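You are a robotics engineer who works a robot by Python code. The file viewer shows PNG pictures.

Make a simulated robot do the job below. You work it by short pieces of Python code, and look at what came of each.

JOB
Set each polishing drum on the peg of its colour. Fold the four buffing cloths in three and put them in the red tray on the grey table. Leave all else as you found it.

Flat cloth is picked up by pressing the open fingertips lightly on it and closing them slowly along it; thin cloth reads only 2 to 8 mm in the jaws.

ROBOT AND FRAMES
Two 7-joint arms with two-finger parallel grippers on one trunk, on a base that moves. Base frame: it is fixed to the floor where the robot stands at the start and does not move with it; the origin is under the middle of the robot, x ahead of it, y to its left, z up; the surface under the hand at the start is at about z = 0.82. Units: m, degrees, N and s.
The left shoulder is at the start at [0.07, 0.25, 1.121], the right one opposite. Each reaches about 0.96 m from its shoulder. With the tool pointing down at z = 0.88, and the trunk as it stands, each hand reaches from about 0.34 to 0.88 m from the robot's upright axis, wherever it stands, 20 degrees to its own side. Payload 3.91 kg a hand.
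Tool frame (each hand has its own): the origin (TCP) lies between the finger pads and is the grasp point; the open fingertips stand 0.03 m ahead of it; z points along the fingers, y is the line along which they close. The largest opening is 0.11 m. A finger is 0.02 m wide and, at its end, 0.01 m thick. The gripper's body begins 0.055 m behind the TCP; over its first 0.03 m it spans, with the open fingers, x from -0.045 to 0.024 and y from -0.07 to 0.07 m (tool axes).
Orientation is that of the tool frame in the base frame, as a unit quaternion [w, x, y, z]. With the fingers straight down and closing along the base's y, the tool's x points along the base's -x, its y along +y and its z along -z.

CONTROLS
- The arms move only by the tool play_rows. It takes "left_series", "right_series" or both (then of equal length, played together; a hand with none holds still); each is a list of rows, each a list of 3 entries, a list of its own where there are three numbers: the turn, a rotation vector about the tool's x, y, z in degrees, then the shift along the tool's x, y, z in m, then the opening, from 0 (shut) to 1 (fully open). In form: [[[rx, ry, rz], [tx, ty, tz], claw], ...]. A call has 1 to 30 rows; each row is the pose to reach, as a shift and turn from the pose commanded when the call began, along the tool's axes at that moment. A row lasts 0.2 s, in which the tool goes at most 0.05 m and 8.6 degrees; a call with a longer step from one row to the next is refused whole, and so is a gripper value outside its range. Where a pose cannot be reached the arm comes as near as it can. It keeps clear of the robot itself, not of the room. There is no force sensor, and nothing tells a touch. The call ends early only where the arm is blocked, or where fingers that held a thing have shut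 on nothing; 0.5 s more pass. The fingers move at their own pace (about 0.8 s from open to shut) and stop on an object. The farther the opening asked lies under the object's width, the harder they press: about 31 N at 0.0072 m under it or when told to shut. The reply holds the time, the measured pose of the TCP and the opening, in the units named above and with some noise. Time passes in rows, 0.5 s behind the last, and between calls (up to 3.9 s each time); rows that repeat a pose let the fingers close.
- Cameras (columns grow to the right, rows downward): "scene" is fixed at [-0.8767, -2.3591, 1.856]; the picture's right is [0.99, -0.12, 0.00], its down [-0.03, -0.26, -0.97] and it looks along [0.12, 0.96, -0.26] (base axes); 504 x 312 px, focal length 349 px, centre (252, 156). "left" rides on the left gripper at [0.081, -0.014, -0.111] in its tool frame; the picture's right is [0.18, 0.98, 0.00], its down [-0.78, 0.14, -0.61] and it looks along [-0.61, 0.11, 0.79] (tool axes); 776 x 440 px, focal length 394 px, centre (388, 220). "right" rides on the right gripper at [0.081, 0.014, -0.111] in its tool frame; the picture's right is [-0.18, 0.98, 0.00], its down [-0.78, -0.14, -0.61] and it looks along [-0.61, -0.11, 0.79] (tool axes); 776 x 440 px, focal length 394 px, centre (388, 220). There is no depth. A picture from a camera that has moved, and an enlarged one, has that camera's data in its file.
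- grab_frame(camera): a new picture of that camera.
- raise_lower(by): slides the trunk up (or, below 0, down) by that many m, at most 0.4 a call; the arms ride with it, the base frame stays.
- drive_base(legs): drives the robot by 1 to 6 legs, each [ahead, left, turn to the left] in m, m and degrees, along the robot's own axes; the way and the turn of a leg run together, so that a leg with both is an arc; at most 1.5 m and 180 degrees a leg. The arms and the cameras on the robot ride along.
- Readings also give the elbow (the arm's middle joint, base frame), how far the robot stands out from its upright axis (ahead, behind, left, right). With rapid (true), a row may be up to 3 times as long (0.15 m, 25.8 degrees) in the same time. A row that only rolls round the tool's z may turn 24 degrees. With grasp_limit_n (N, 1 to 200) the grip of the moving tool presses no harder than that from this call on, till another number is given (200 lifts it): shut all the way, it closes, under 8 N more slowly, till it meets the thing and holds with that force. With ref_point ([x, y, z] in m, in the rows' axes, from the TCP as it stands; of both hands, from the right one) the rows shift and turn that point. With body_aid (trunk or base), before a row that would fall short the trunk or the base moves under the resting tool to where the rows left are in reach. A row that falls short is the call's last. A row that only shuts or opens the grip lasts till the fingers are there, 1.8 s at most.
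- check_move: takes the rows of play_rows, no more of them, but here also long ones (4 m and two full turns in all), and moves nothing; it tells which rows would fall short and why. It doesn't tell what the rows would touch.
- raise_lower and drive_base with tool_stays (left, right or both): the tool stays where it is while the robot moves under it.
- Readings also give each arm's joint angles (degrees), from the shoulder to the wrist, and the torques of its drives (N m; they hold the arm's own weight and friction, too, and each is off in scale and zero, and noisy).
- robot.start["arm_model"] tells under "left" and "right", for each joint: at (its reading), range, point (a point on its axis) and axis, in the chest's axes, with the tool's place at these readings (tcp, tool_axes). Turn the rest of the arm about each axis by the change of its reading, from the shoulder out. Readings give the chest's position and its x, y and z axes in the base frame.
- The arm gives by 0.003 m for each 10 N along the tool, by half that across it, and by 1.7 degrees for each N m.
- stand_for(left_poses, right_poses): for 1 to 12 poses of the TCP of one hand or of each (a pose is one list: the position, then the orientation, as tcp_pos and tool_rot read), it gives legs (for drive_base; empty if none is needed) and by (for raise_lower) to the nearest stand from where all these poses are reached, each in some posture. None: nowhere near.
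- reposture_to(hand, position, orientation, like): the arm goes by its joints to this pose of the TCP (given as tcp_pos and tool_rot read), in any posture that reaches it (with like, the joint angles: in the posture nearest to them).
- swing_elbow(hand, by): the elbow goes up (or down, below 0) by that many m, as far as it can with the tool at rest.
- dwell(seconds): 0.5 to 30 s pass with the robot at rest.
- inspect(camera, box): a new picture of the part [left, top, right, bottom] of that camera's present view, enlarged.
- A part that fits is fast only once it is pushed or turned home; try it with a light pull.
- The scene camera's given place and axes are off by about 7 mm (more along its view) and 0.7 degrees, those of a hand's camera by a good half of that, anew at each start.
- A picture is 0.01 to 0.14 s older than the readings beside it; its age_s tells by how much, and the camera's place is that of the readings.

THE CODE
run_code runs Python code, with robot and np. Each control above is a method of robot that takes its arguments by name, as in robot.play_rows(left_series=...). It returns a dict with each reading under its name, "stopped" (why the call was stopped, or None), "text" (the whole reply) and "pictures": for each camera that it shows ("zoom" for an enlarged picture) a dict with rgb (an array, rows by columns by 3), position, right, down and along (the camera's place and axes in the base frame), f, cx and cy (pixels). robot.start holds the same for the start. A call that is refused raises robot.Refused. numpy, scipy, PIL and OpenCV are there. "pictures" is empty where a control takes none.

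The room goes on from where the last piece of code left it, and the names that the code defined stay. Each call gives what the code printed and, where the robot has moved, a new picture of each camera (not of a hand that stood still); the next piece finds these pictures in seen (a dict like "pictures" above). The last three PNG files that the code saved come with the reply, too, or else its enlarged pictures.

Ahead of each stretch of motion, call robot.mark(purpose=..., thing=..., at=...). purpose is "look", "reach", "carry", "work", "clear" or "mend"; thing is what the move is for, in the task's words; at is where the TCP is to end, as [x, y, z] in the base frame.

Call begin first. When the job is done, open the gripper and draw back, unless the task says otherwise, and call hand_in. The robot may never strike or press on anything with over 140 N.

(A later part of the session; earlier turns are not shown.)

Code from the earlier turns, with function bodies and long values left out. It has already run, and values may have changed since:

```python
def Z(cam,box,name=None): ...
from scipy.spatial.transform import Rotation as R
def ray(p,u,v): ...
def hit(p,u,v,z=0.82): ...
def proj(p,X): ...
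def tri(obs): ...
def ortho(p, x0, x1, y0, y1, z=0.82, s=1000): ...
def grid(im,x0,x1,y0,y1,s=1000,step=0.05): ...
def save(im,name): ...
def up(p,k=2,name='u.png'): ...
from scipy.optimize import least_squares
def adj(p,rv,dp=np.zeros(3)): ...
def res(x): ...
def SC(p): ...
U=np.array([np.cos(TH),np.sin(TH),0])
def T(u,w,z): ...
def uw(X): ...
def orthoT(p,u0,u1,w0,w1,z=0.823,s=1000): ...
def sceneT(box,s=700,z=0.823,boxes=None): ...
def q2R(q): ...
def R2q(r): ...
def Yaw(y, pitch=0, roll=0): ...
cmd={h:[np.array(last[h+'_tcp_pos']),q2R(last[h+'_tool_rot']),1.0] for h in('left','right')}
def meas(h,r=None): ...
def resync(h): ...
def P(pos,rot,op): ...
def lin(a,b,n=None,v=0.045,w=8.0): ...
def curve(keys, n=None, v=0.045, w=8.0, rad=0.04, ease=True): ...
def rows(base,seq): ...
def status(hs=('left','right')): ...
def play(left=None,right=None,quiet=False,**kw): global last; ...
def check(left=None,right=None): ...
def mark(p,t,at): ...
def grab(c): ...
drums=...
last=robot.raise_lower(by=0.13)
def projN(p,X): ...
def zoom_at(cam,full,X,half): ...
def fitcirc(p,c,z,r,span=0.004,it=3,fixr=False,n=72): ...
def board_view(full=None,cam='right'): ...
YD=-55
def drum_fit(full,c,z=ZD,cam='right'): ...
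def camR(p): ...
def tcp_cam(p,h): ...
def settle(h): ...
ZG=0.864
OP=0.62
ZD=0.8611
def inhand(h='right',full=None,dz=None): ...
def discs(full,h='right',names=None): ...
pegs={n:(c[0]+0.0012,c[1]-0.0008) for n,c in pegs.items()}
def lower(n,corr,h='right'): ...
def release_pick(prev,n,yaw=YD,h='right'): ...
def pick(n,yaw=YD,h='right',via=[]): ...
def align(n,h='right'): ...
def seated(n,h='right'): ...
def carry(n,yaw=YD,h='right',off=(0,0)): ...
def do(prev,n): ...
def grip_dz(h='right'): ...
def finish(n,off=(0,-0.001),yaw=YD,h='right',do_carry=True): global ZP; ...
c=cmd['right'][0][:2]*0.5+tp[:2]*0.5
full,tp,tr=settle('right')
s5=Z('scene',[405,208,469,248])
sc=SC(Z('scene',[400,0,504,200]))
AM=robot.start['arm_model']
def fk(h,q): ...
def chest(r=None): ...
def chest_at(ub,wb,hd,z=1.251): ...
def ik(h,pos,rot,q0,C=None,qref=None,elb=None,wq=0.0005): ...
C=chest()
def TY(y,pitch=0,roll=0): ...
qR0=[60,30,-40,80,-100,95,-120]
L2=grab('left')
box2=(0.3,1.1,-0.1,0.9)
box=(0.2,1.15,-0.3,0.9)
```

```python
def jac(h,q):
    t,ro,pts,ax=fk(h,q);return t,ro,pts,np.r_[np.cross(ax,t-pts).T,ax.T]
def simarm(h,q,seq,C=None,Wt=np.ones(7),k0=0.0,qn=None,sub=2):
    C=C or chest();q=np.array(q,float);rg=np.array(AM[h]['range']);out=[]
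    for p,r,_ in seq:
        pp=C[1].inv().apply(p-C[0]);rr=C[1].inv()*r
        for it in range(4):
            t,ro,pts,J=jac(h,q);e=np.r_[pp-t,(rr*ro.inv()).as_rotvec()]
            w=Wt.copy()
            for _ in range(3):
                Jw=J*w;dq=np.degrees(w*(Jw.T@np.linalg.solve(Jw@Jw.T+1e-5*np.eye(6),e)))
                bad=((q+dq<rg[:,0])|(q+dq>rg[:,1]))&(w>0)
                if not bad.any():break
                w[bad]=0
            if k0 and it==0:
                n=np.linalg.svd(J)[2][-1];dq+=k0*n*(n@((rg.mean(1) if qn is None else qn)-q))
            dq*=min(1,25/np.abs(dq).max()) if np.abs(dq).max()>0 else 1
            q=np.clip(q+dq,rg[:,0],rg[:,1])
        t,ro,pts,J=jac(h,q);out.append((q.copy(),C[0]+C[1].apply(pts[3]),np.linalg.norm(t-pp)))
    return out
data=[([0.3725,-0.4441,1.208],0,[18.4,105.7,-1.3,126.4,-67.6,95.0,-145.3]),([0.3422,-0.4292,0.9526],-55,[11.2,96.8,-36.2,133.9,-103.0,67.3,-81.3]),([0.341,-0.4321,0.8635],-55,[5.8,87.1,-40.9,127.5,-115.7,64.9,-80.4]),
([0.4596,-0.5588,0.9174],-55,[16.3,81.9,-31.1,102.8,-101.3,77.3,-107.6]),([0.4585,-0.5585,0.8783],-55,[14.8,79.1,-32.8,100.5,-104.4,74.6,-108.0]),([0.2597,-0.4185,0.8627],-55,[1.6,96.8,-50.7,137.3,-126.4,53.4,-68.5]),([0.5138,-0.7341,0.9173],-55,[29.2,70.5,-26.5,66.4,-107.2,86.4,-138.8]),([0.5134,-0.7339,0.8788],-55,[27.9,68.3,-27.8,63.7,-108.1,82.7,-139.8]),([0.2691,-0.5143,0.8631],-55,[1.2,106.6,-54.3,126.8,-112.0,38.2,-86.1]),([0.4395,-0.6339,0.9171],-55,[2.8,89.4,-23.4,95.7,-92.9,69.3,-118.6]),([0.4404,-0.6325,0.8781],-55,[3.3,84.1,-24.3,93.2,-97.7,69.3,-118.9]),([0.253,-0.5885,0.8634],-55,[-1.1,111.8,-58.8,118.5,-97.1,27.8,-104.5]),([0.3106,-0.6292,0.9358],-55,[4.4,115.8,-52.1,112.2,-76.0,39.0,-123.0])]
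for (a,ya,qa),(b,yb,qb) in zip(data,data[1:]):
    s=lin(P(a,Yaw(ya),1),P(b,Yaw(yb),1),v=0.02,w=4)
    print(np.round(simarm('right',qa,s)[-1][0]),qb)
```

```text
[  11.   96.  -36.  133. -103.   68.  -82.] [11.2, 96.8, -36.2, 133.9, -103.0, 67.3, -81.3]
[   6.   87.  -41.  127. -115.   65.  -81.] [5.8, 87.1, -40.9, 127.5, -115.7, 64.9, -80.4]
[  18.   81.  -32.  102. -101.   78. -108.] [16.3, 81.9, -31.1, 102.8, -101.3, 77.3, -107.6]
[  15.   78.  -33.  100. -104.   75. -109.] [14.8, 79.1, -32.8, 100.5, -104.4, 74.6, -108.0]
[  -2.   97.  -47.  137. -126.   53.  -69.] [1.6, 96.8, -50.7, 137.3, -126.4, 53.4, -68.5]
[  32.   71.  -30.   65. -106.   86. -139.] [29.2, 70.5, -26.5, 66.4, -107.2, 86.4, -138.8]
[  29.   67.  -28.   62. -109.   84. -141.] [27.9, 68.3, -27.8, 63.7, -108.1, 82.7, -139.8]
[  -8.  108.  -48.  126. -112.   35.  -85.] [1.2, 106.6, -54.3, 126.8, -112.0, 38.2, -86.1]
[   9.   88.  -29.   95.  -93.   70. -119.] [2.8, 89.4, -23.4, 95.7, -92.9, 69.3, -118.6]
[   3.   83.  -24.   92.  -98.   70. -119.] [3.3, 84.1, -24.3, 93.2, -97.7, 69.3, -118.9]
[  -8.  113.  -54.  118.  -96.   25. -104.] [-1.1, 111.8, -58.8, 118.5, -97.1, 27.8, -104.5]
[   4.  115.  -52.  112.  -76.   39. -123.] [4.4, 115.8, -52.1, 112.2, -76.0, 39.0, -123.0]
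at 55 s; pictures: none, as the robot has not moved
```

```python
def show(h,out,step=3):
    for i in list(range(0,len(out),step))+[len(out)-1]:
        q,e,err=out[i];print(' ',h[0],i,np.round(q).astype(int),'elb',np.round(uw(e),2),'err',round(err,3))
def pre(pos,rot,st,cur=(0,0,14)):
    a=chest_at(*st);b=chest_at(*cur);M=b[1]*a[1].inv()
    return b[0]+M.apply(pos-a[0]),M*rot
stC=(0.19,0.02,25);CC=chest_at(*stC)
YG=20
pr,rr_=pre(T(.766,.252,0.99),TY(YG),stC);print(uw(pr))
sR=curve([cmd['right'],P(pr,rr_,.66)])
o=simarm('right',last['right_joint angles'],sR);show('right',o)
cy=[P(T(.766,.252,.99),TY(YG),.6),P(T(.766,.252,.864),TY(YG),.6),P(T(.766,.252,.95),TY(YG),.6),P(T(.677,-.353,.95),TY(-30),.6),P(T(.677,-.353,.88),TY(-30),.6),P(T(.677,-.353,.95),TY(-30),.6),P(T(.927,.247,.95),TY(YG),.6),P(T(.927,.247,.864),TY(YG),.6),P(T(.927,.247,.95),TY(YG),.6),P(T(.677,-.431,.95),TY(-30),.6)]
print('after');show('right',simarm('right',o[-1][0],curve(cy,rad=0.01),CC),4)
pl,rl=pre(T(.58,.44,1.08),TY(10),stC);print(uw(pl))
resync('left')
sL=curve([cmd['left'],P(pl,rl,1)]);show('left',simarm('left',last['left_joint angles'],sL))
```

```text
[0.60968494 0.11783153 0.99      ]
  r 0 [-44 120  15 110 -79  53 -96] elb [ 0.36 -0.52  1.38] err 0.0
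  r 3 [-54 135  27 111 -75  49 -95] elb [ 0.43 -0.43  1.4 ] err 0.0
  r 6 [-66 145  45 105 -76  56 -97] elb [ 0.49 -0.36  1.37] err 0.0
  r 9 [ -66  145   54  107  -76   63 -105] elb [ 0.49 -0.36  1.38] err 0.102
  r 11 [ -66  145   57  108  -76   65 -110] elb [ 0.49 -0.36  1.38] err 0.155
after
  r 0 [ -66  145   54  108  -76   63 -111] elb [ 0.73 -0.24  1.38] err 0.166
  r 4 [ -66  145   52  109  -77   61 -110] elb [ 0.73 -0.24  1.38] err 0.168
  r 8 [-66 145  42 113 -82  52 -93] elb [ 0.73 -0.24  1.38] err 0.02
  r 12 [-55 122  26 127 -95  53 -85] elb [ 0.67 -0.4   1.36] err 0.0
  r 16 [ -46   68   36  129 -109   91 -106] elb [ 0.43 -0.55  1.14] err 0.0
  r 20 [ -51   57   45  126 -112   93 -115] elb [ 0.36 -0.55  1.11] err 0.0
  r 24 [-40 107  12 123 -95  59 -96] elb [ 0.6  -0.48  1.33] err 0.0
  r 28 [ -63  136   34  107  -79   51 -102] elb [ 0.71 -0.31  1.37] err 0.0
  r 32 [ -63  145   41   97  -69   56 -119] elb [ 0.72 -0.25  1.39] err 0.105
  r 36 [ -63  145   43   96  -69   57 -129] elb [ 0.72 -0.25  1.39] err 0.239
  r 40 [ -63  145   44   96  -68   59 -124] elb [ 0.72 -0.25  1.39] err 0.148
  r 44 [ -65  144   34   99  -71   49 -112] elb [ 0.73 -0.25  1.38] err 0.0
  r 48 [ -47  123   14  117  -85   47 -102] elb [ 0.65 -0.41  1.39] err 0.0
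  r 52 [  -2  115  -39  123  -87   43 -110] elb [ 0.53 -0.5   1.41] err 0.0
  r 55 [   7  122  -61  119  -75   32 -125] elb [ 0.49 -0.5   1.45] err 0.0
[0.46297438 0.33786791 1.08      ]
  l 0 [  79   13  -63   93   80 -115   74] elb [0.37 0.43 1.18] err 0.0
  l 3 [  73   30  -61  106   81 -113   61] elb [0.3  0.52 1.16] err 0.0
  l 6 [  68   44  -59  113   81 -110   47] elb [0.22 0.59 1.15] err 0.0
  l 6 [  68   44  -59  113   81 -110   47] elb [0.22 0.59 1.15] err 0.0
at 55 s; pictures: none, as the robot has not moved
```

```python
stC=(0.19,-0.03,30);CC=chest_at(*stC)
YG=20
pr,rr_=pre(T(.766,.252,1.0),TY(YG),stC);print(uw(pr))
qg,e,er,el=ik('right',pr,rr_,[74,25,-90,85,-103,78,-117],elb=1.18);print(np.round(qg),e,uw(el))
qa=np.array(last['right_joint angles']);C=chest()
for t in np.linspace(0,1,7):
    tp_,ro,pts,_=fk('right',qa+(qg-qa)*t);print(np.round(uw(C[0]+C[1].apply(tp_)),2),np.round(ro.apply([0,0,1]),2),np.round(uw(C[0]+C[1].apply(pts[3])),2))
cy=[P(T(.766,.252,1.0),TY(YG),.6),P(T(.766,.252,.864),TY(YG),.6),P(T(.766,.252,.95),TY(YG),.6),P(T(.677,-.353,.95),TY(-41),.6),P(T(.677,-.353,.88),TY(-41),.6),P(T(.677,-.353,.95),TY(-41),.6),P(T(.927,.247,.95),TY(YG),.6),P(T(.927,.247,.864),TY(YG),.6),P(T(.927,.247,.95),TY(YG),.6),P(T(.677,-.431,.95),TY(-41),.6),P(T(.677,-.431,.88),TY(-41),.6),P(T(.677,-.431,.97),TY(-41),.6),P(T(.69,.345,.95),TY(-90),.6),P(T(.69,.345,.852),TY(-90),.6),P(T(.57,.345,.97),TY(-90),.6),P(T(.44,.345,.86),TY(-90),.6),P(T(.32,.345,.852),TY(-90),.6),P(T(.44,.345,.97),TY(-90),.6)]
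print('after');show('right',simarm('right',qg,curve(cy,rad=0.01),CC),4)
pl,rl=pre(T(.68,.50,1.05),TY(-10),stC);print(uw(pl))
sL=curve([cmd['left'],P(pl,rl,1)]);o=simarm('left',last['left_joint angles'],sL);show('left',o)
for yy in(-90,90):
    cy=[P(T(.68,.5,1.05),TY(-10),1),P(T(.69,.575,.92),TY(yy),.6),P(T(.69,.575,.852),TY(yy),.6),P(T(.57,.575,.97),TY(yy),.6),P(T(.44,.575,.86),TY(yy),.6),P(T(.32,.575,.852),TY(yy),.6),P(T(.44,.575,.97),TY(yy),.6)]
    print(yy);show('left',simarm('left',o[-1][0],curve(cy,rad=0.01),CC),4)
```

```text
[0.63141647 0.11230868 1.        ]
[  79.   19.  -82.   82. -101.   92. -108.] 9.034511774281107e-08 [ 0.52274345 -0.24171862  1.17844712]
[ 0.58 -0.35  0.97] [ 0.01 -0.   -1.  ] [ 0.34 -0.54  1.38]
[ 0.57 -0.43  0.95] [ 0.05  0.07 -1.  ] [ 0.27 -0.6   1.31]
[ 0.56 -0.42  0.89] [ 0.04  0.22 -0.97] [ 0.24 -0.61  1.2 ]
[ 0.58 -0.31  0.85] [-0.01  0.38 -0.93] [ 0.29 -0.56  1.1 ]
[ 0.61 -0.16  0.85] [-0.1   0.42 -0.9 ] [ 0.37 -0.48  1.06]
[ 0.63 -0.01  0.91] [-0.14  0.29 -0.95] [ 0.47 -0.36  1.08]
[0.63 0.11 1.  ] [ 0. -0. -1.] [ 0.52 -0.24  1.18]
after
  r 0 [  77   19  -83   80 -102   90 -109] elb [ 0.75 -0.12  1.17] err 0.0
  r 4 [  75   18  -85   79 -104   88 -110] elb [ 0.75 -0.12  1.15] err 0.0
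  r 8 [  71   43  -83  109 -105   89  -88] elb [ 0.75 -0.29  1.15] err 0.0
  r 12 [  65   71  -82  127 -106   83  -77] elb [ 0.68 -0.46  1.19] err 0.0
  r 16 [  59  101  -85  133 -104   68  -81] elb [ 0.53 -0.58  1.28] err 0.0
  r 20 [  57  110  -92  130 -103   58  -85] elb [ 0.48 -0.59  1.32] err 0.0
  r 24 [  61   87  -81  126 -103   76  -83] elb [ 0.61 -0.54  1.23] err 0.0
  r 28 [  67   59  -79  108 -103   86  -92] elb [ 0.72 -0.4   1.17] err 0.0
  r 32 [  73   34  -80   79 -103   88 -113] elb [ 0.76 -0.22  1.16] err 0.0
  r 36 [  74    9  -82   39 -104   81 -140] elb [ 0.73 -0.06  1.15] err 0.0
  r 40 [  75   25  -81   67 -103   87 -123] elb [ 0.76 -0.17  1.16] err 0.0
  r 44 [  69   52  -79  100 -103   87 -101] elb [ 0.74 -0.35  1.16] err 0.0
  r 48 [  63   78  -79  120 -102   80  -91] elb [ 0.65 -0.5   1.21] err 0.0
  r 52 [ 57 106 -84 127 -99  64 -94] elb [ 0.5  -0.59  1.3 ] err 0.0
  r 56 [  54  114  -98  122 -100   49  -98] elb [ 0.46 -0.59  1.33] err 0.0
  r 60 [  56  109  -83  134 -100   65  -75] elb [ 0.48 -0.59  1.32] err 0.0
  r 64 [  59   79  -77  135 -106   82  -34] elb [ 0.64 -0.51  1.21] err 0.0
  r 68 [  64   48  -77  121 -108   93   -9] elb [ 0.74 -0.33  1.13] err 0.0
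  r 72 [  68   22  -77   96 -110   96    3] elb [ 0.74 -0.15  1.11] err 0.0
  r 76 [  67    3  -80   67 -115   89    3] elb [ 0.69 -0.03  1.1 ] err 0.0
  r 80 [  68    0  -79   82 -113   97   18] elb [ 0.69 -0.01  1.11] err 0.0
  r 84 [  58   -8  -88   85 -122   93   31] elb [0.63 0.02 1.05] err 0.0
  r 88 [  57  -15  -89   88 -123   98   40] elb [0.59 0.05 1.04] err 0.0
  r 91 [  64  -10  -80   91 -116  103   35] elb [0.64 0.04 1.08] err 0.0
[0.61710603 0.37440639 1.05      ]
  l 0 [  79   12  -63   90   79 -115   70] elb [0.37 0.42 1.18] err 0.0
  l 3 [  76   23  -64   88   76 -110   39] elb [0.33 0.49 1.17] err 0.0
  l 6 [  75   31  -66   81   74 -103    8] elb [0.29 0.53 1.17] err 0.0
  l 7 [  75   32  -66   79   74 -102    3] elb [0.29 0.53 1.17] err 0.0
-90
  l 0 [  75   31  -67   77   74 -101   -3] elb [0.32 0.56 1.17] err 0.0
  l 4 [ 73  32 -71  72  73 -95 -39] elb [0.32 0.56 1.16] err 0.0
  l 8 [ 71  31 -74  64  73 -89 -77] elb [0.32 0.55 1.14] err 0.0
  l 12 [ 67  36 -76  69  73 -84 -88] elb [0.28 0.57 1.13] err 0.0
  l 16 [ 63  56 -74  96  75 -85 -82] elb [0.15 0.61 1.15] err 0.0
  l 20 [ 51  75 -77 110  71 -70 -83] elb [0.01 0.6  1.18] err 0.0
  l 24 [ 61  70 -71 109  78 -85 -81] elb [0.06 0.61 1.18] err 0.0
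  l 25 [ 63  68 -70 108  79 -88 -81] elb [0.07 0.61 1.18] err 0.0
90
  l 0 [  74   31  -66   77   73 -102    6] elb [0.32 0.56 1.16] err 0.0
  l 4 [ 71  31 -65  73  70 -99  33] elb [0.32 0.55 1.14] err 0.0
  l 8 [ 67  30 -63  68  66 -96  59] elb [0.32 0.55 1.12] err 0.0
  l 12 [ 64  28 -60  61  62 -93  85] elb [0.32 0.53 1.1 ] err 0.0
  l 16 [ 58  40 -58  80  65 -95  92] elb [0.24 0.57 1.09] err 0.0
  l 20 [ 45  57 -56  99  67 -89  95] elb [0.11 0.59 1.1 ] err 0.0
  l 24 [ 31  78 -56 113  70 -73  95] elb [-0.02  0.59  1.17] err 0.0
  l 28 [ 47  64 -50 108  74 -95  97] elb [0.07 0.6  1.13] err 0.0
  l 28 [ 47  64 -50 108  74 -95  97] elb [0.07 0.6  1.13] err 0.0
at 55 s; pictures: none, as the robot has not moved
```

```python
stC=(0.2,-0.05,33)
pr,rr_=pre(T(.766,.252,1.07),TY(YG),stC);print(uw(pr))
pl,rl=pre(T(.68,.52,1.05),TY(-10),stC);print(uw(pl))
mark('reach','green polishing drum',T(.766,.252,ZG))
sL=curve([cmd['left'],P(pl,rl,0.5)]);show('left',simarm('left',last['left_joint angles'],sL))
sR=curve([cmd['right'],P(T(0.585,-0.33,1.07),TY(-25),.66)],n=len(sL))
assert play(left=sL,right=sR)
qg,e,er,el=ik('right',pr,rr_,[79,19,-82,82,-101,92,-108],elb=1.21);print(np.round(qg),e,uw(el))
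def repost(h,p,r,q):
    global last
    last=robot.reposture_to(hand=h,position=[float(a) for a in p],orientation=R2q(r),like=[float(a) for a in q])
    cmd[h][0]=np.array(p);cmd[h][1]=r;print(last['stopped']);status([h])
repost('right',pr,rr_,qg)
print(last['text'])
```

```text
[0.6334851  0.10127503 1.07      ]
[0.63942276 0.38267287 1.05      ]
  l 0 [  79   12  -63   90   78 -115   69] elb [0.37 0.42 1.18] err 0.0
  l 3 [  77   23  -64   86   76 -109   36] elb [0.33 0.48 1.17] err 0.0
  l 6 [  76   29  -67   75   74 -102    2] elb [0.3  0.52 1.17] err 0.0
  l 7 [  76   30  -67   73   73 -101   -4] elb [0.3  0.52 1.17] err 0.0
left pos [0.7116 0.2177 1.0509] uw [0.6378 0.3834 1.0509] err mm [-1.4  1.1  0.9] rot err [0.04 0.11 0.08] open 0.0551 q [83.7, 32.3, -80.2, 74.3, 83.0, -94.7, -1.6] elb [0.417, 0.447, 1.215]
right pos [ 0.4862 -0.4615  1.0694] uw [ 0.5834 -0.3302  1.0694] err mm [-1.6  0.2 -0.6] rot err [ 0.07 -0.15  0.1 ] open 0.0727 q [-27.2, 116.3, 13.3, 112.5, -73.6, 66.5, -112.6] elb [0.17, -0.607, 1.4022]
[  83.   20.  -78.   84.  -98.   98. -105.] 4.433370996393359e-08 [ 0.52664791 -0.24968287  1.2081241 ]
None
right pos [ 0.6392 -0.0549  1.0695] uw [0.6335 0.1014 1.0695] err mm [ 0.   0.1 -0.5] rot err [ 0.23 -0.03 -0.21] open 0.0727 q [83.4, 20.8, -78.6, 84.8, -97.2, 98.1, -103.9] elb [0.4491, -0.3729, 1.212]
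t: 62.8
left_tcp_pos: [0.7114, 0.219, 1.0504]
left_tool_rot: [-0.001, 0.366, 0.931, 0.0]
left_opening: 0.0551
left_joint angles: [83.7, 32.5, -80.3, 74.7, 83.1, -94.5, -1.4]
left_joint torques: [26.82, 1.66, 9.14, 1.29, 0.1, -0.45, -0.29]
left_elbow: [0.4161, 0.448, 1.2172]
right_tcp_pos: [0.6392, -0.0549, 1.0695]
right_tool_rot: [0.0, 0.115, 0.993, 0.002]
right_opening: 0.0727
right_joint angles: [83.4, 20.8, -78.6, 84.8, -97.2, 98.1, -103.9]
right_joint torques: [37.49, 0.51, 7.67, 1.12, 0.07, 0.0, -0.18]
right_elbow: [0.4491, -0.3729, 1.212]
trunk travel left (down, up): [-0.686, 0.254]
robot x, y, heading: [-0.0001, -0.0002, -0.1]
stands out: [0.77, 0.29, 0.53, 0.45]
chest position: [0.0058, 0.0005, 1.2509]
chest axes: [[1.0, 0.0, -0.0048], [0.0, 1.0, -0.0004], [0.0048, 0.0004, 1.0]]
at 63 s; pictures: scene, right, left
```

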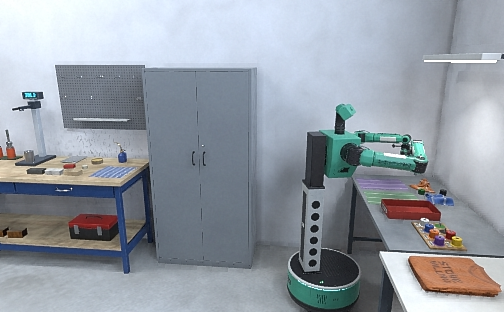

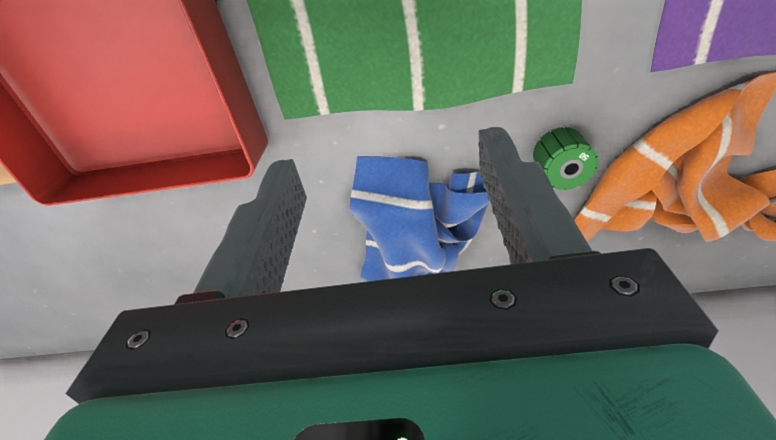

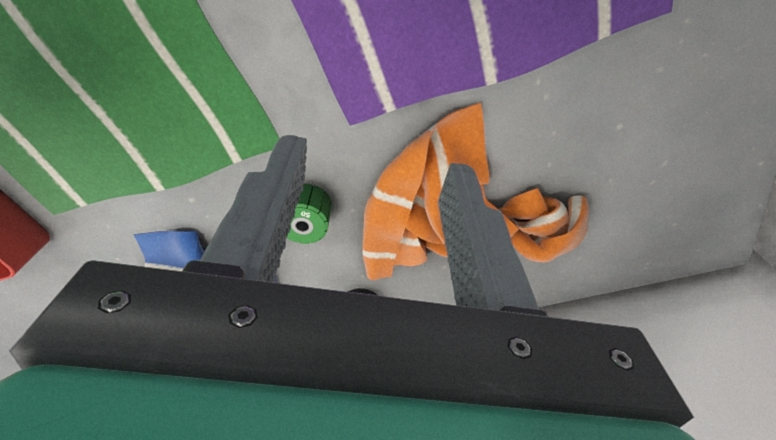

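```python
R3=grab('right');L3=grab('left');S3=SC(Z('scene',[350,170,434,222]));S3b=SC(Z('scene',[375,188,450,235]));S3c=SC(Z('scene',[400,172,460,209]))
def drive_to(ub,wb,hd,**kw):
    global last
    x,y,h0=last['robot x, y, heading'];tgt=T(ub,wb,0)[:2];dth=(hd-14)-h0;a=np.radians(dth)
    d=R.from_euler('z',-(h0+dth/2),degrees=True).apply([tgt[0]-x,tgt[1]-y,0])[:2]/np.sinc(a/2/np.pi)
    last=robot.drive_base(legs=[[float(d[0]),float(d[1]),float(dth)]],**kw)
    b=last['robot x, y, heading'];print('stopped',last['stopped'],'base',np.round(uw([b[0],b[1],0])[:2],3),b[2]+14)
    for h in('left','right'):
        tp,tr=tcp_cam(grab(h),h);cmd[h][0]=tp;cmd[h][1]=tr
    status()
mark('reach','green polishing drum',T(.766,.252,ZG))
drive_to(*stC)
R4=grab('right');L4=grab('left')
for n in('green','black'):
    try:
        a,b,zp=drum_fit(R4,drums[n],z=ZD);print(n,a,b,drums[n])
    except Exception as e: print(n,e)
a,b,zp=drum_fit(R3,drums['green'],z=ZD) if False else (0,0,0)
up(S3b,2,'a.png')
```

```text
stopped None base [ 0.201 -0.048] 33.1
left pos [0.7825 0.3427 1.0507] uw [0.6763 0.5218 1.0507] err mm [0.4 0.1 1.4] rot err [-0.05  0.09  0.02] open 0.0551 q [83.7, 32.5, -80.3, 74.8, 83.1, -94.5, -1.3] elb [0.4289, 0.4631, 1.217]
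right pos [0.8036 0.0605 1.0701] uw [0.7651 0.2531 1.0701] err mm [-0.7 -0.4  0.5] rot err [0.15 0.01 0.05] open 0.0727 q [83.4, 20.7, -78.6, 84.9, -97.2, 98.1, -103.8] elb [0.7279, -0.3031, 1.212]
green (array([0.80723691, 0.0644053 ]), np.float64(0.00674926005584552), np.float64(1.0)) (array([0.80723364, 0.06440445]), np.float64(0.01029679802655833), np.float64(1.0)) (0.8046, 0.0588)
black (array([0.96240895, 0.02043598]), np.float64(0.006718708157609167), np.float64(1.0)) (array([0.96239661, 0.02042643]), np.float64(0.010251442926500348), np.float64(1.0)) (0.9593, 0.0152)
at 65 s; pictures: scene, right, left, a.png
```

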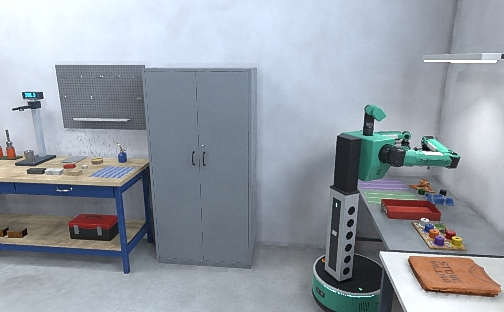

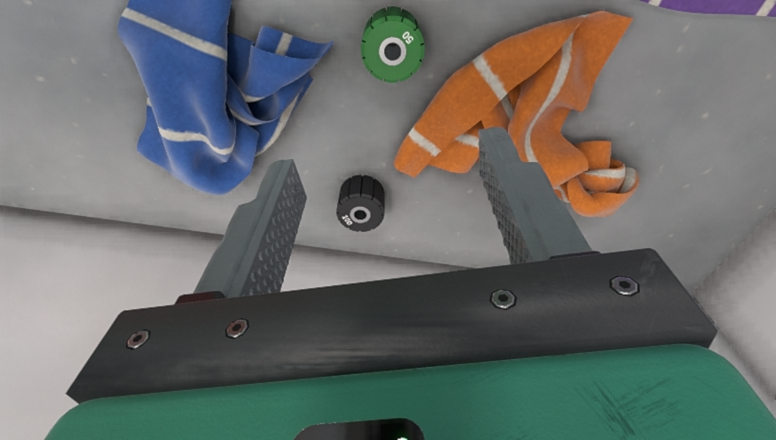

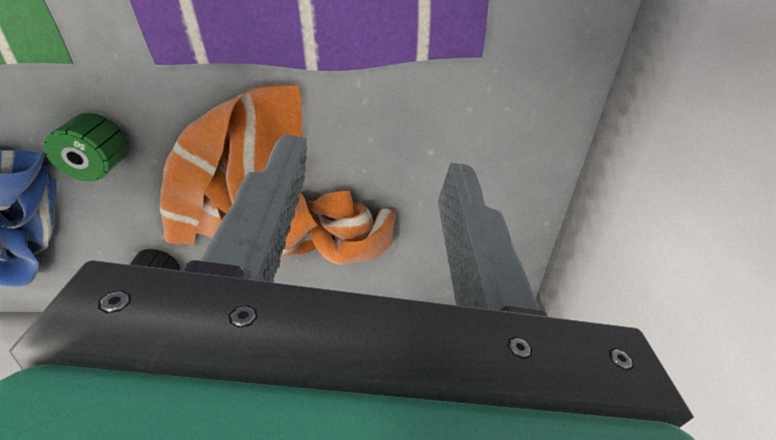

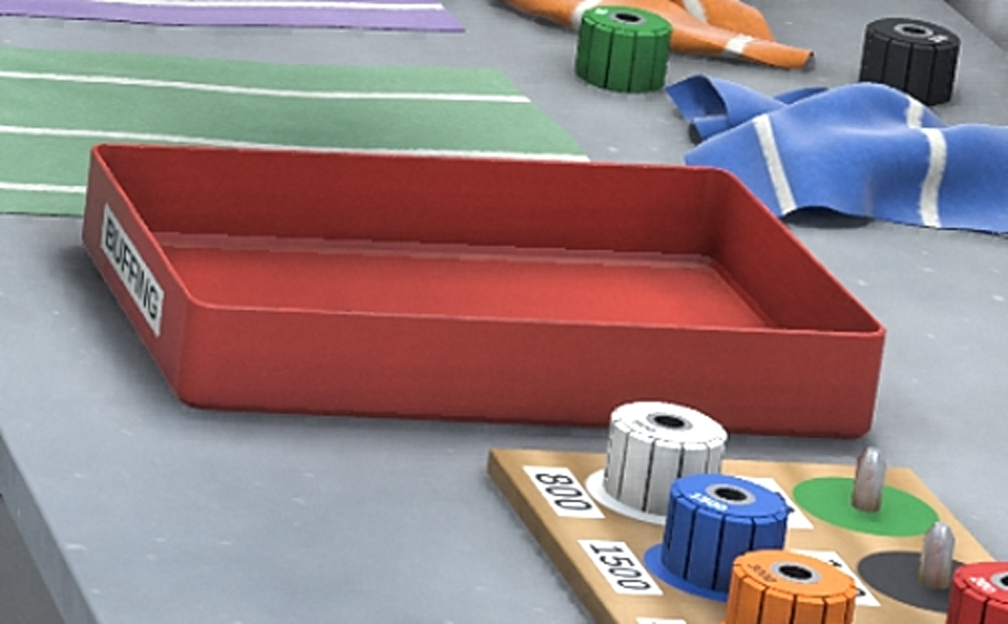

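```python
R4b=Z('right',[100,0,350,200]);R4o=Z('right',[380,0,660,225]);L4o=Z('left',[140,70,420,280])
drums['green']=(0.8074,0.0644);drums['black']=(0.9640,0.0203)
YGr=-20-14
mark('reach','green polishing drum',[*drums['green'],ZG])
assert play(right=curve([cmd['right'],P([*drums['green'],0.915],Yaw(YGr),OP)]))
full,tp,tr=settle('right');a,b,zp=drum_fit(full,drums['green'],z=ZD);print(a,b)
R5=full
save(R4b['rgb'],'a.png');save(R4o['rgb'],'b.png');save(L4o['rgb'],'c.png')
```

```text
right pos [0.8066 0.0639 0.9153] uw [0.7672 0.2571 0.9153] err mm [-0.8 -0.5  0.3] rot err [ 0.08 -0.14  0.17] open 0.0698 q [71.4, 19.2, -83.1, 79.8, -107.8, 87.3, -67.2] elb [0.712, -0.297, 1.131]
right settled err mm [-0.  -0.3 -0.1] rot [ 0.02 -0.16  0.12]
(array([0.80735709, 0.06408844]), np.float64(0.006646066041590941), np.float64(1.0)) (array([0.80736797, 0.06408196]), np.float64(0.010147472137460093), np.float64(1.0))
at 67 s; pictures: scene, right, a.png, b.png, c.png
```

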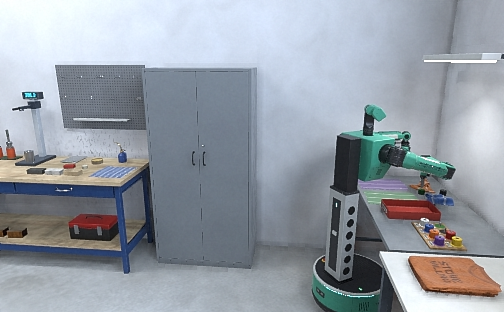

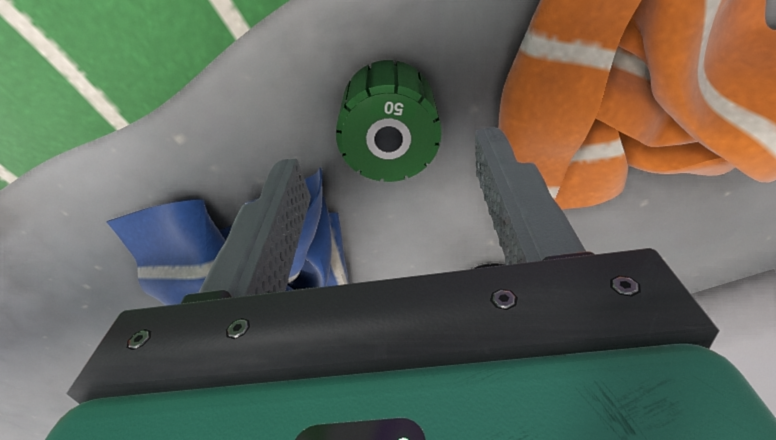

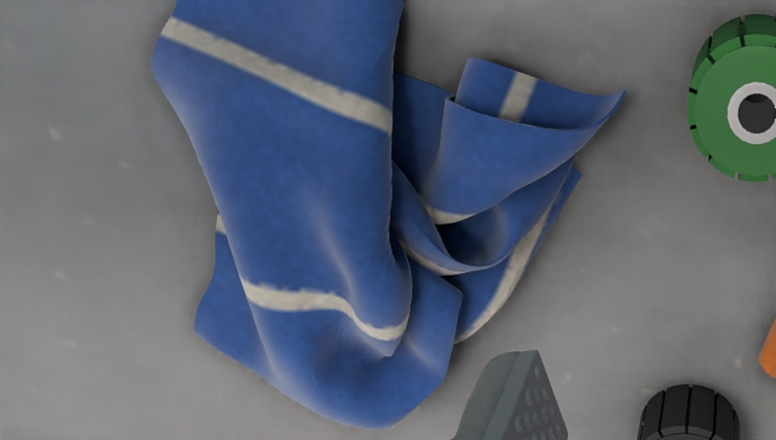

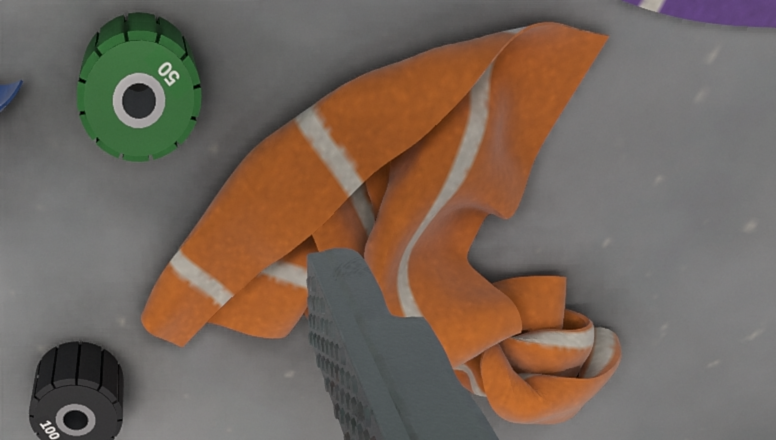

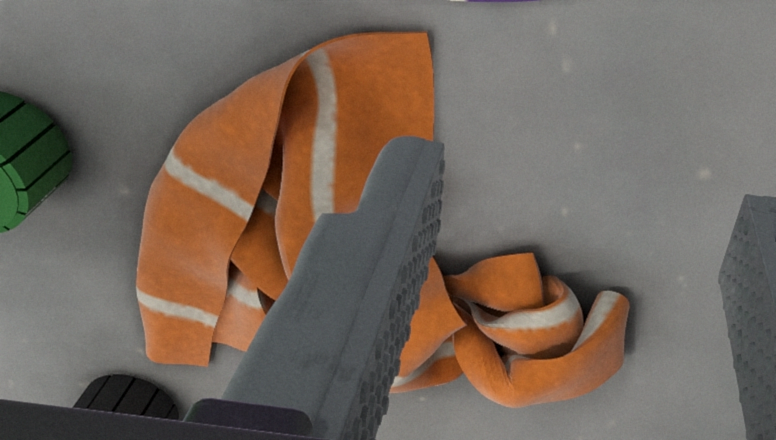

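```python
drums['green']=(0.809,0.0628);zg=0.860
s=curve([cmd['right'],P([*drums['green'],0.89],Yaw(YGr),OP),P([*drums['green'],zg],Yaw(YGr),OP)],n=4)
assert play(right=s,quiet=True)
assert play(right=[P([*drums['green'],zg],Yaw(YGr),0.3)])
dz=grip_dz();full,tp,tr=settle('right');c,r_,tp,zp=inhand('right',full,dz=dz);print(dz,np.round((c-tp[:2])*1e3,1),r_)
assert np.linalg.norm(c-tp[:2])<0.004 and last['right_opening']>0.045
def carry_far(n,yaw):
    c=np.array(pegs[n])+[0.002,0.002]
    mark('carry',n+' polishing drum',[*c,ZG+0.014])
    s=curve([cmd['right'],P([*cmd['right'][0][:2],0.955],cmd['right'][1],0.3),P([*c,0.955],Yaw(yaw),0.3),P([*c,0.917],Yaw(yaw),0.3)],rad=0.03,v=0.042)
    assert play(right=s)
carry_far('green',-50)
full,tp,tr=settle('right');d=discs(full,'right',['green','black']);c,r_,tp,zp=inhand('right',full,dz=dz);print(c,r_,(d['green'][0]-c)*1e3)
```

```text
right pos [0.809  0.0623 0.8609] uw [0.7699 0.2562 0.8609] err mm [ 0.  -0.5  0.9] rot err [ 0.08 -0.14  0.17] open 0.0484 q [67.9, 18.1, -85.2, 75.7, -110.2, 82.6, -69.2] elb [0.7032, -0.292, 1.1068]
right settled err mm [ 0.8 -0.4  0.1] rot [-0.07 -0.14  0.18]
-0.004446410174687205 [-0.2 -0.5] 0.01049859255379975
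right pos [ 0.5763 -0.5052  0.9158] uw [ 0.6814 -0.3508  0.9158] err mm [ 1.3 -0.9 -1.2] rot err [ 0.16 -0.2  -0.05] open 0.0484 q [53.4, 112.4, -93.3, 133.3, -107.6, 53.6, -84.6] elb [0.351, -0.702, 1.3299]
right settled err mm [ 2.1 -1.  -1.6] rot [ 0.1  -0.08 -0.05]
disc green [ 0.5717 -0.5064] 0.75 d [-1.3 -0.1] free [ 0.5717 -0.5064] 0.0319
disc black [ 0.5521 -0.5821] 0.65 d [-2.  -0.3] free [ 0.552  -0.5821] 0.0319
[ 0.57671946 -0.50572844] 0.01046697237924692 [-4.97332743 -0.66269021]
at 74 s; pictures: scene, right, 214_zoom.png, 215_zoom.png, 216_zoom.png
```

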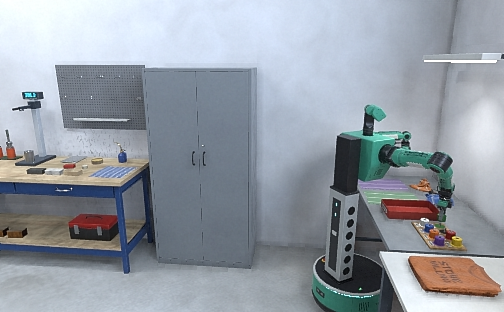

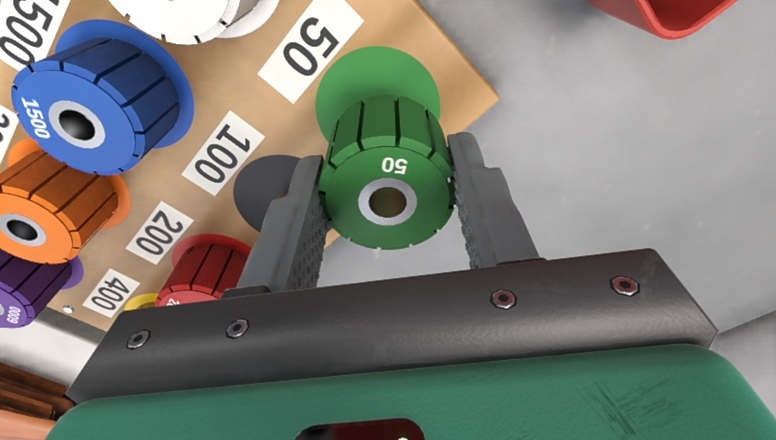

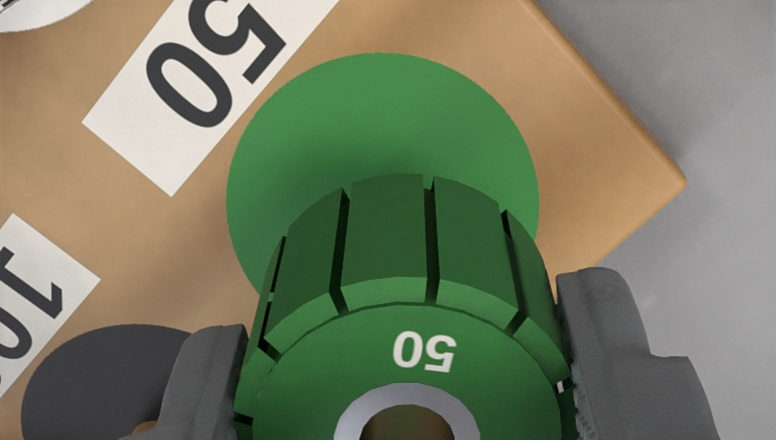

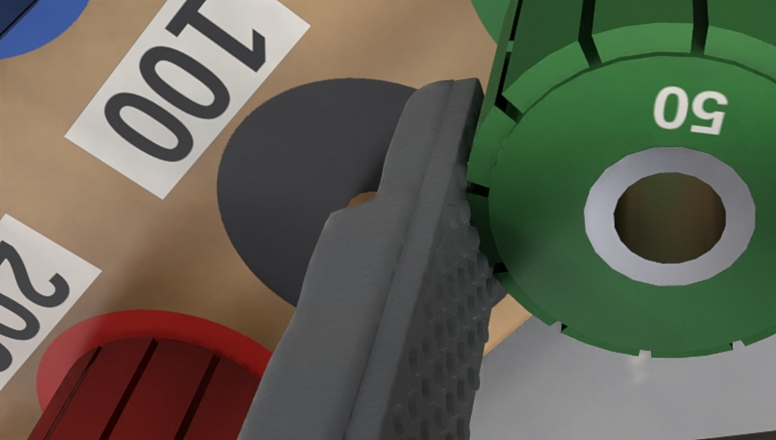

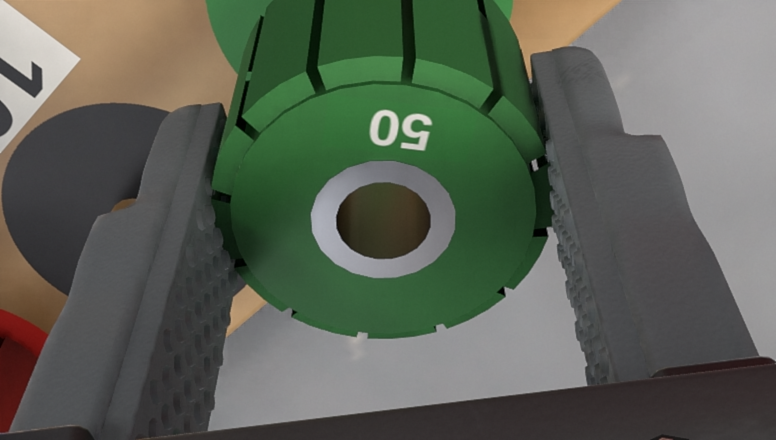

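```python
def lower2(n,corr,zp_,h='right'):
    c=cmd[h][0][:2]+corr;rot=cmd[h][1];z0=cmd[h][0][2]
    mark('carry',n+' polishing drum',[*c,zp_])
    s=[P([*c,z0-0.001],rot,.3),P([*c,z0-0.006],rot,.3)]+lin(P([*c,z0-0.006],rot,.3),P([*c,zp_],rot,.3),n=4)
    return play(**{h:s})
lower2('green',d['green'][0]-c,0.880)
full,tp,tr=settle('right');c,r_,tp,zp=inhand('right',full,dz=dz);print(c,r_,tp)
```

```text
right pos [ 0.5708 -0.5056  0.879 ] uw [ 0.6762 -0.3525  0.879 ] err mm [ 0.8 -0.6 -1. ] rot err [-0.1  -0.21  0.05] open 0.0484 q [52.7, 108.7, -98.6, 131.1, -114.0, 49.6, -80.5] elb [0.3719, -0.7031, 1.3158]
right settled err mm [ 1.8 -0.7 -1.7] rot [-0.07 -0.17 -0.05]
[ 0.57137928 -0.50607236] 0.010480499509525794 [ 0.57180934 -0.50562687  0.87831464]
at 76 s; pictures: scene, right, 220_zoom.png
```

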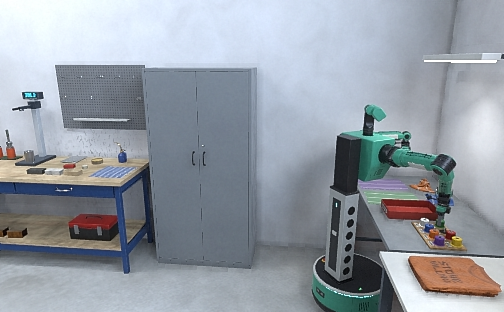

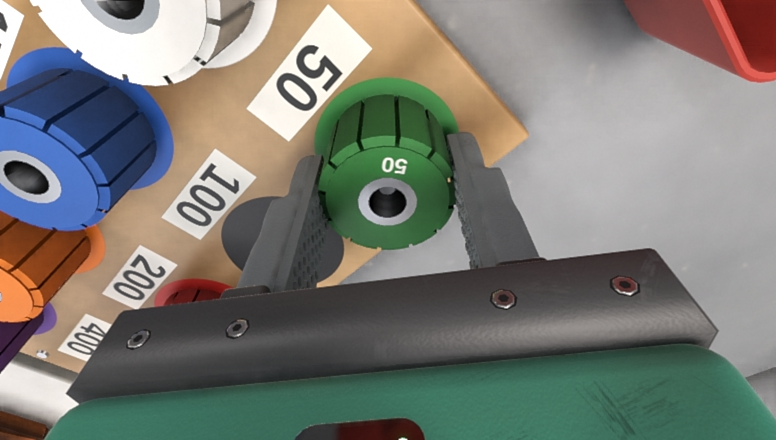

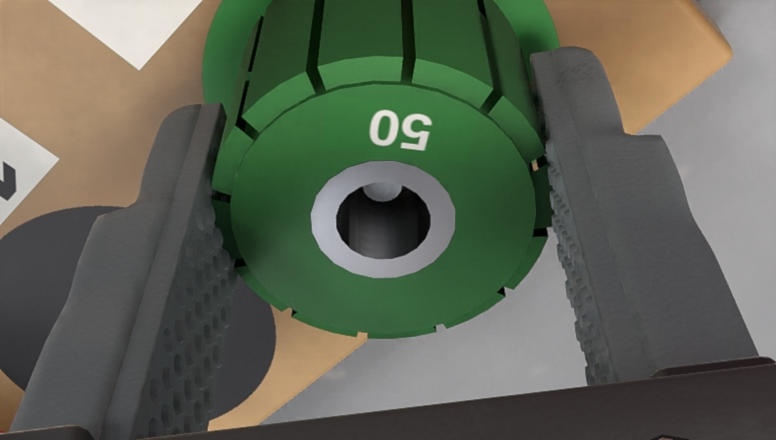

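```python
drums['black']=(0.9665,0.020);YB=-5-14
mark('clear','green polishing drum',[*cmd['right'][0][:2],0.94])
play(right=[P(cmd['right'][0],cmd['right'][1],OP)],quiet=True)
mark('reach','black polishing drum',[*drums['black'],0.86])
s=curve([cmd['right'],P([*cmd['right'][0][:2],0.95],cmd['right'][1],OP),P([*drums['black'],0.95],Yaw(YB),0.66),P([*drums['black'],0.912],Yaw(YB),0.66)],rad=0.03)
show('right',simarm('right',last['right_joint angles'],s),6)
assert play(right=s)
full,tp,tr=settle('right');a,b,zp=drum_fit(full,drums['black'],z=0.855);print(a,b)
R6=full
```

```text
r 0 [  53  111  -96  132 -110   52  -83] elb [ 0.52 -0.59  1.33] err 0.0
  r 6 [  61   78  -78  125 -104   80  -75] elb [ 0.68 -0.5   1.21] err 0.0
  r 12 [  71   40  -78   88 -105   89  -88] elb [ 0.78 -0.26  1.15] err 0.0
  r 17 [  74   12  -79   42 -106   84 -112] elb [ 0.75 -0.06  1.15] err 0.0
right pos [0.9665 0.0198 0.9126] uw [0.933  0.253  0.9126] err mm [ 0.  -0.2  0.6] rot err [-0.13 -0.09 -0.  ] open 0.0715 q [74.8, 13.3, -80.5, 45.4, -104.9, 83.6, -110.2] elb [0.7138, -0.2539, 1.151]
right settled err mm [0.8 0.2 0.1] rot [-0.16 -0.07 -0.06]
(array([0.96753857, 0.0187476 ]), np.float64(0.006872949083965131), np.float64(1.0)) (array([0.96754356, 0.01873845]), np.float64(0.01050454039979514), np.float64(1.0))
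at 81 s; pictures: scene, right, 225_zoom.png
```

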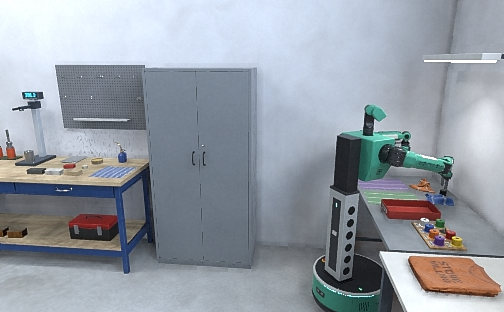

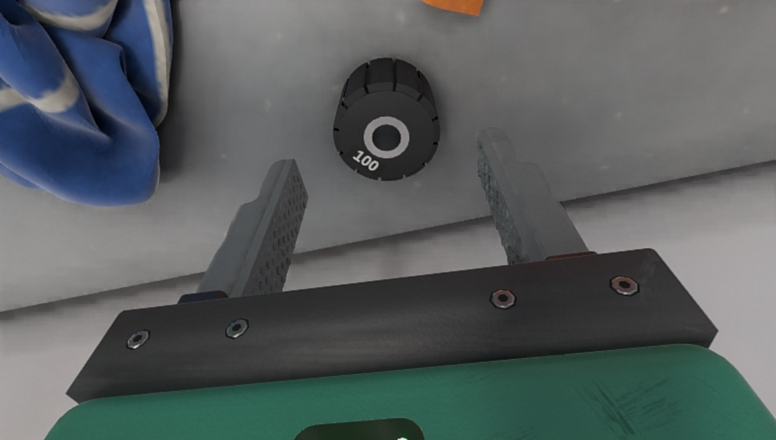

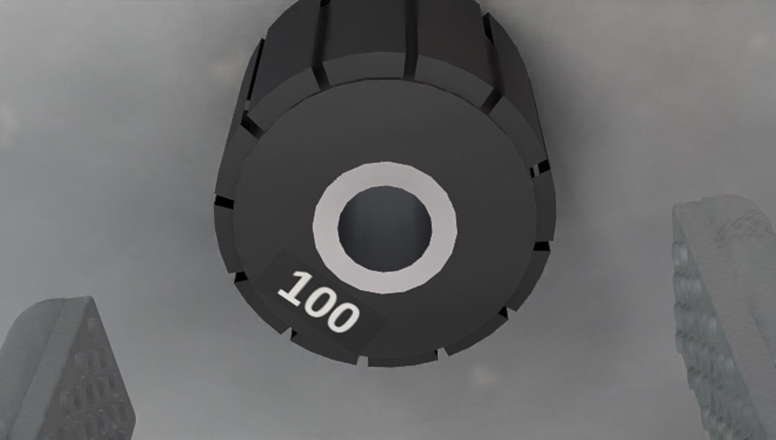

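```python
drums['black']=(0.9668,0.0186);zg=0.858
s=curve([cmd['right'],P([*drums['black'],0.89],Yaw(YB),OP),P([*drums['black'],zg],Yaw(YB),OP)],n=4)
assert play(right=s,quiet=True)
assert play(right=[P([*drums['black'],zg],Yaw(YB),0.3)])
dz=grip_dz();full,tp,tr=settle('right');c,r_,tp,zp=inhand('right',full,dz=dz);print(dz,np.round((c-tp[:2])*1e3,1),r_)
assert np.linalg.norm(c-tp[:2])<0.004 and last['right_opening']>0.045
pegs['black']=(0.5521-0.002-0.0015,-0.5821-0.002+0.001)
carry_far('black',-55)
pegs['black']=(0.5521,-0.5821)
full,tp,tr=settle('right');d=discs(full,'right',['black']);c,r_,tp,zp=inhand('right',full,dz=dz);print(c,r_,(d['black'][0]-c)*1e3)
```

```text
right pos [0.9671 0.0188 0.8581] uw [0.9338 0.2522 0.8581] err mm [0.3 0.2 0.1] rot err [ 0.23 -0.04 -0.  ] open 0.0484 q [71.4, 10.8, -81.4, 39.4, -105.5, 78.6, -113.2] elb [0.7039, -0.239, 1.1279]
right settled err mm [ 1.1  0.4 -0.5] rot [ 0.18 -0.05 -0.06]
-0.002139077327362343 [-0.5 -0.5] 0.010501703925072025
right pos [ 0.5514 -0.5813  0.9153] uw [ 0.6757 -0.4306  0.9153] err mm [ 0.8 -0.2 -1.7] rot err [ 0.    0.26 -0.03] open 0.0484 q [55.9, 120.6, -99.4, 127.5, -101.2, 48.8, -96.3] elb [0.2979, -0.6963, 1.3529]
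right settled err mm [ 1.8 -0.4 -2.5] rot [-0.07  0.24 -0.09]
disc black [ 0.553  -0.5824] 0.67 d [ 0.9 -0.3] free [ 0.5529 -0.5822] 0.0317
[ 0.55167745 -0.5815657 ] 0.010497894603085024 [ 1.29940401 -0.87243182]
at 89 s; pictures: scene, right, 232_zoom.png, 235_zoom.png, 236_zoom.png
```

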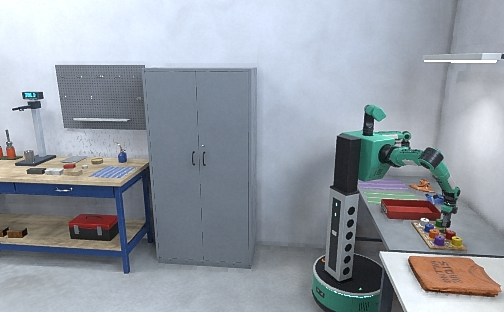

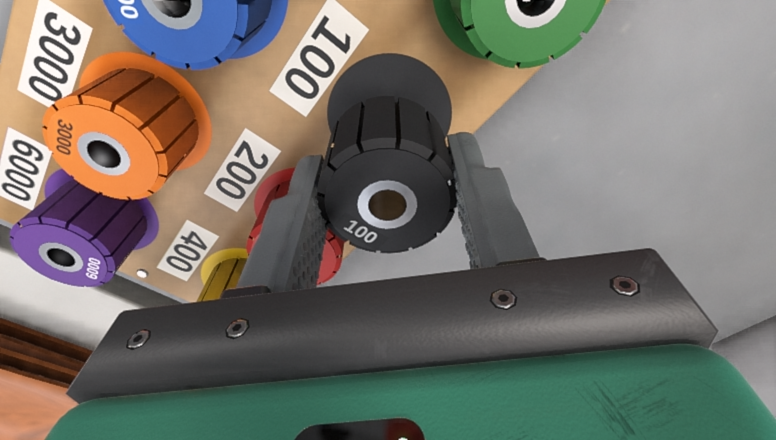

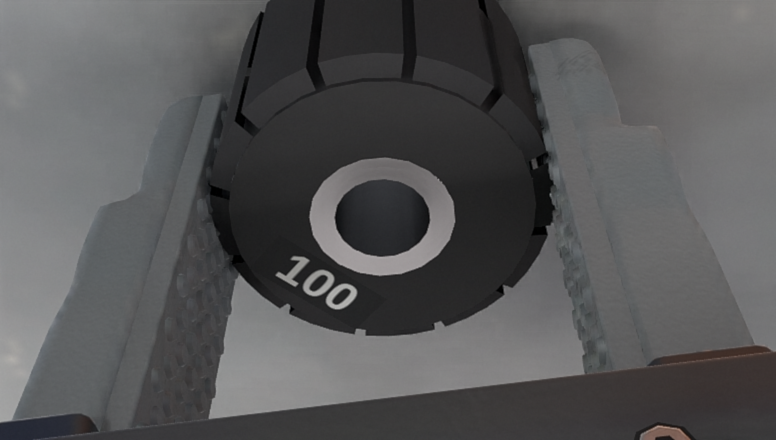

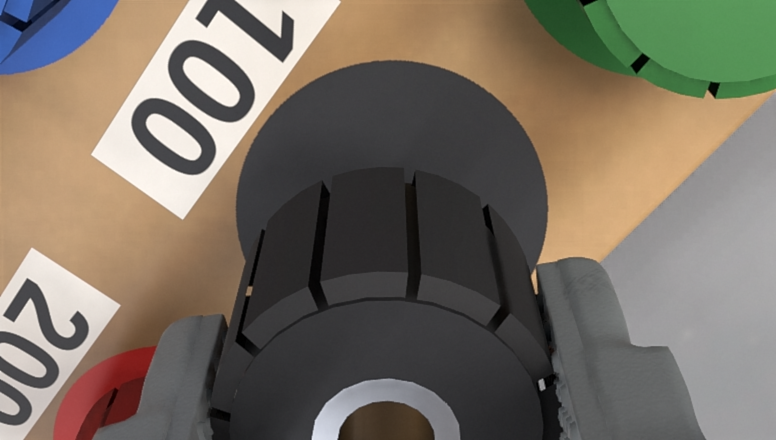

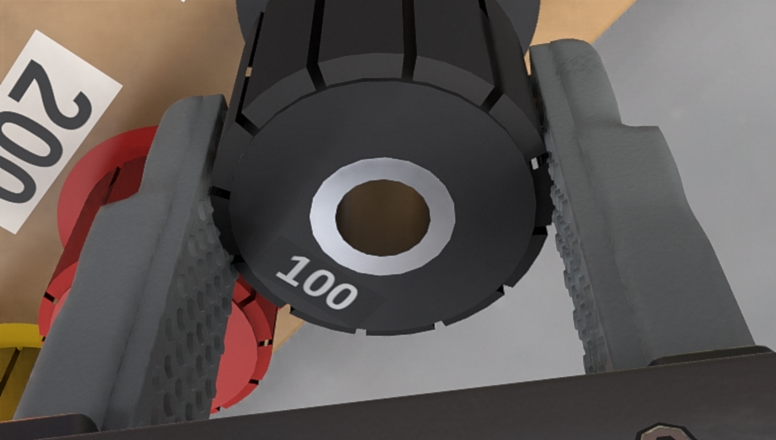

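```python
lower2('black',d['black'][0]-c,0.8788)
full,tp,tr=settle('right');c,r_,tp,zp=inhand('right',full,dz=dz);print(c,r_,tp)
save(zp['rgb'],'c.png')
box=(0.25,0.8,-0.05,0.75)
save(grid(orthoT(S3,*box,s=1300,z=0.823),*box,s=1300),'a.png')
box=(0.55,1.05,-0.05,0.8)
L5=grab('left')
save(grid(orthoT(L5,*box,s=1300,z=0.82),*box,s=1300),'b.png')
```

```text
right pos [ 0.5528 -0.583   0.8772] uw [ 0.6774 -0.4319  0.8772] err mm [ 0.9 -1.  -1.6] rot err [ 0.    0.26 -0.13] open 0.0484 q [54.8, 116.0, -103.8, 124.4, -105.6, 44.1, -92.8] elb [0.326, -0.701, 1.339]
right settled err mm [ 1.9 -0.9 -2. ] rot [-0.08  0.23 -0.11]
[ 0.55308571 -0.58299735] 0.01050005072184705 [ 0.55381317 -0.58290997  0.87677259]
at 90 s; pictures: scene, right, c.png, a.png, b.png
```

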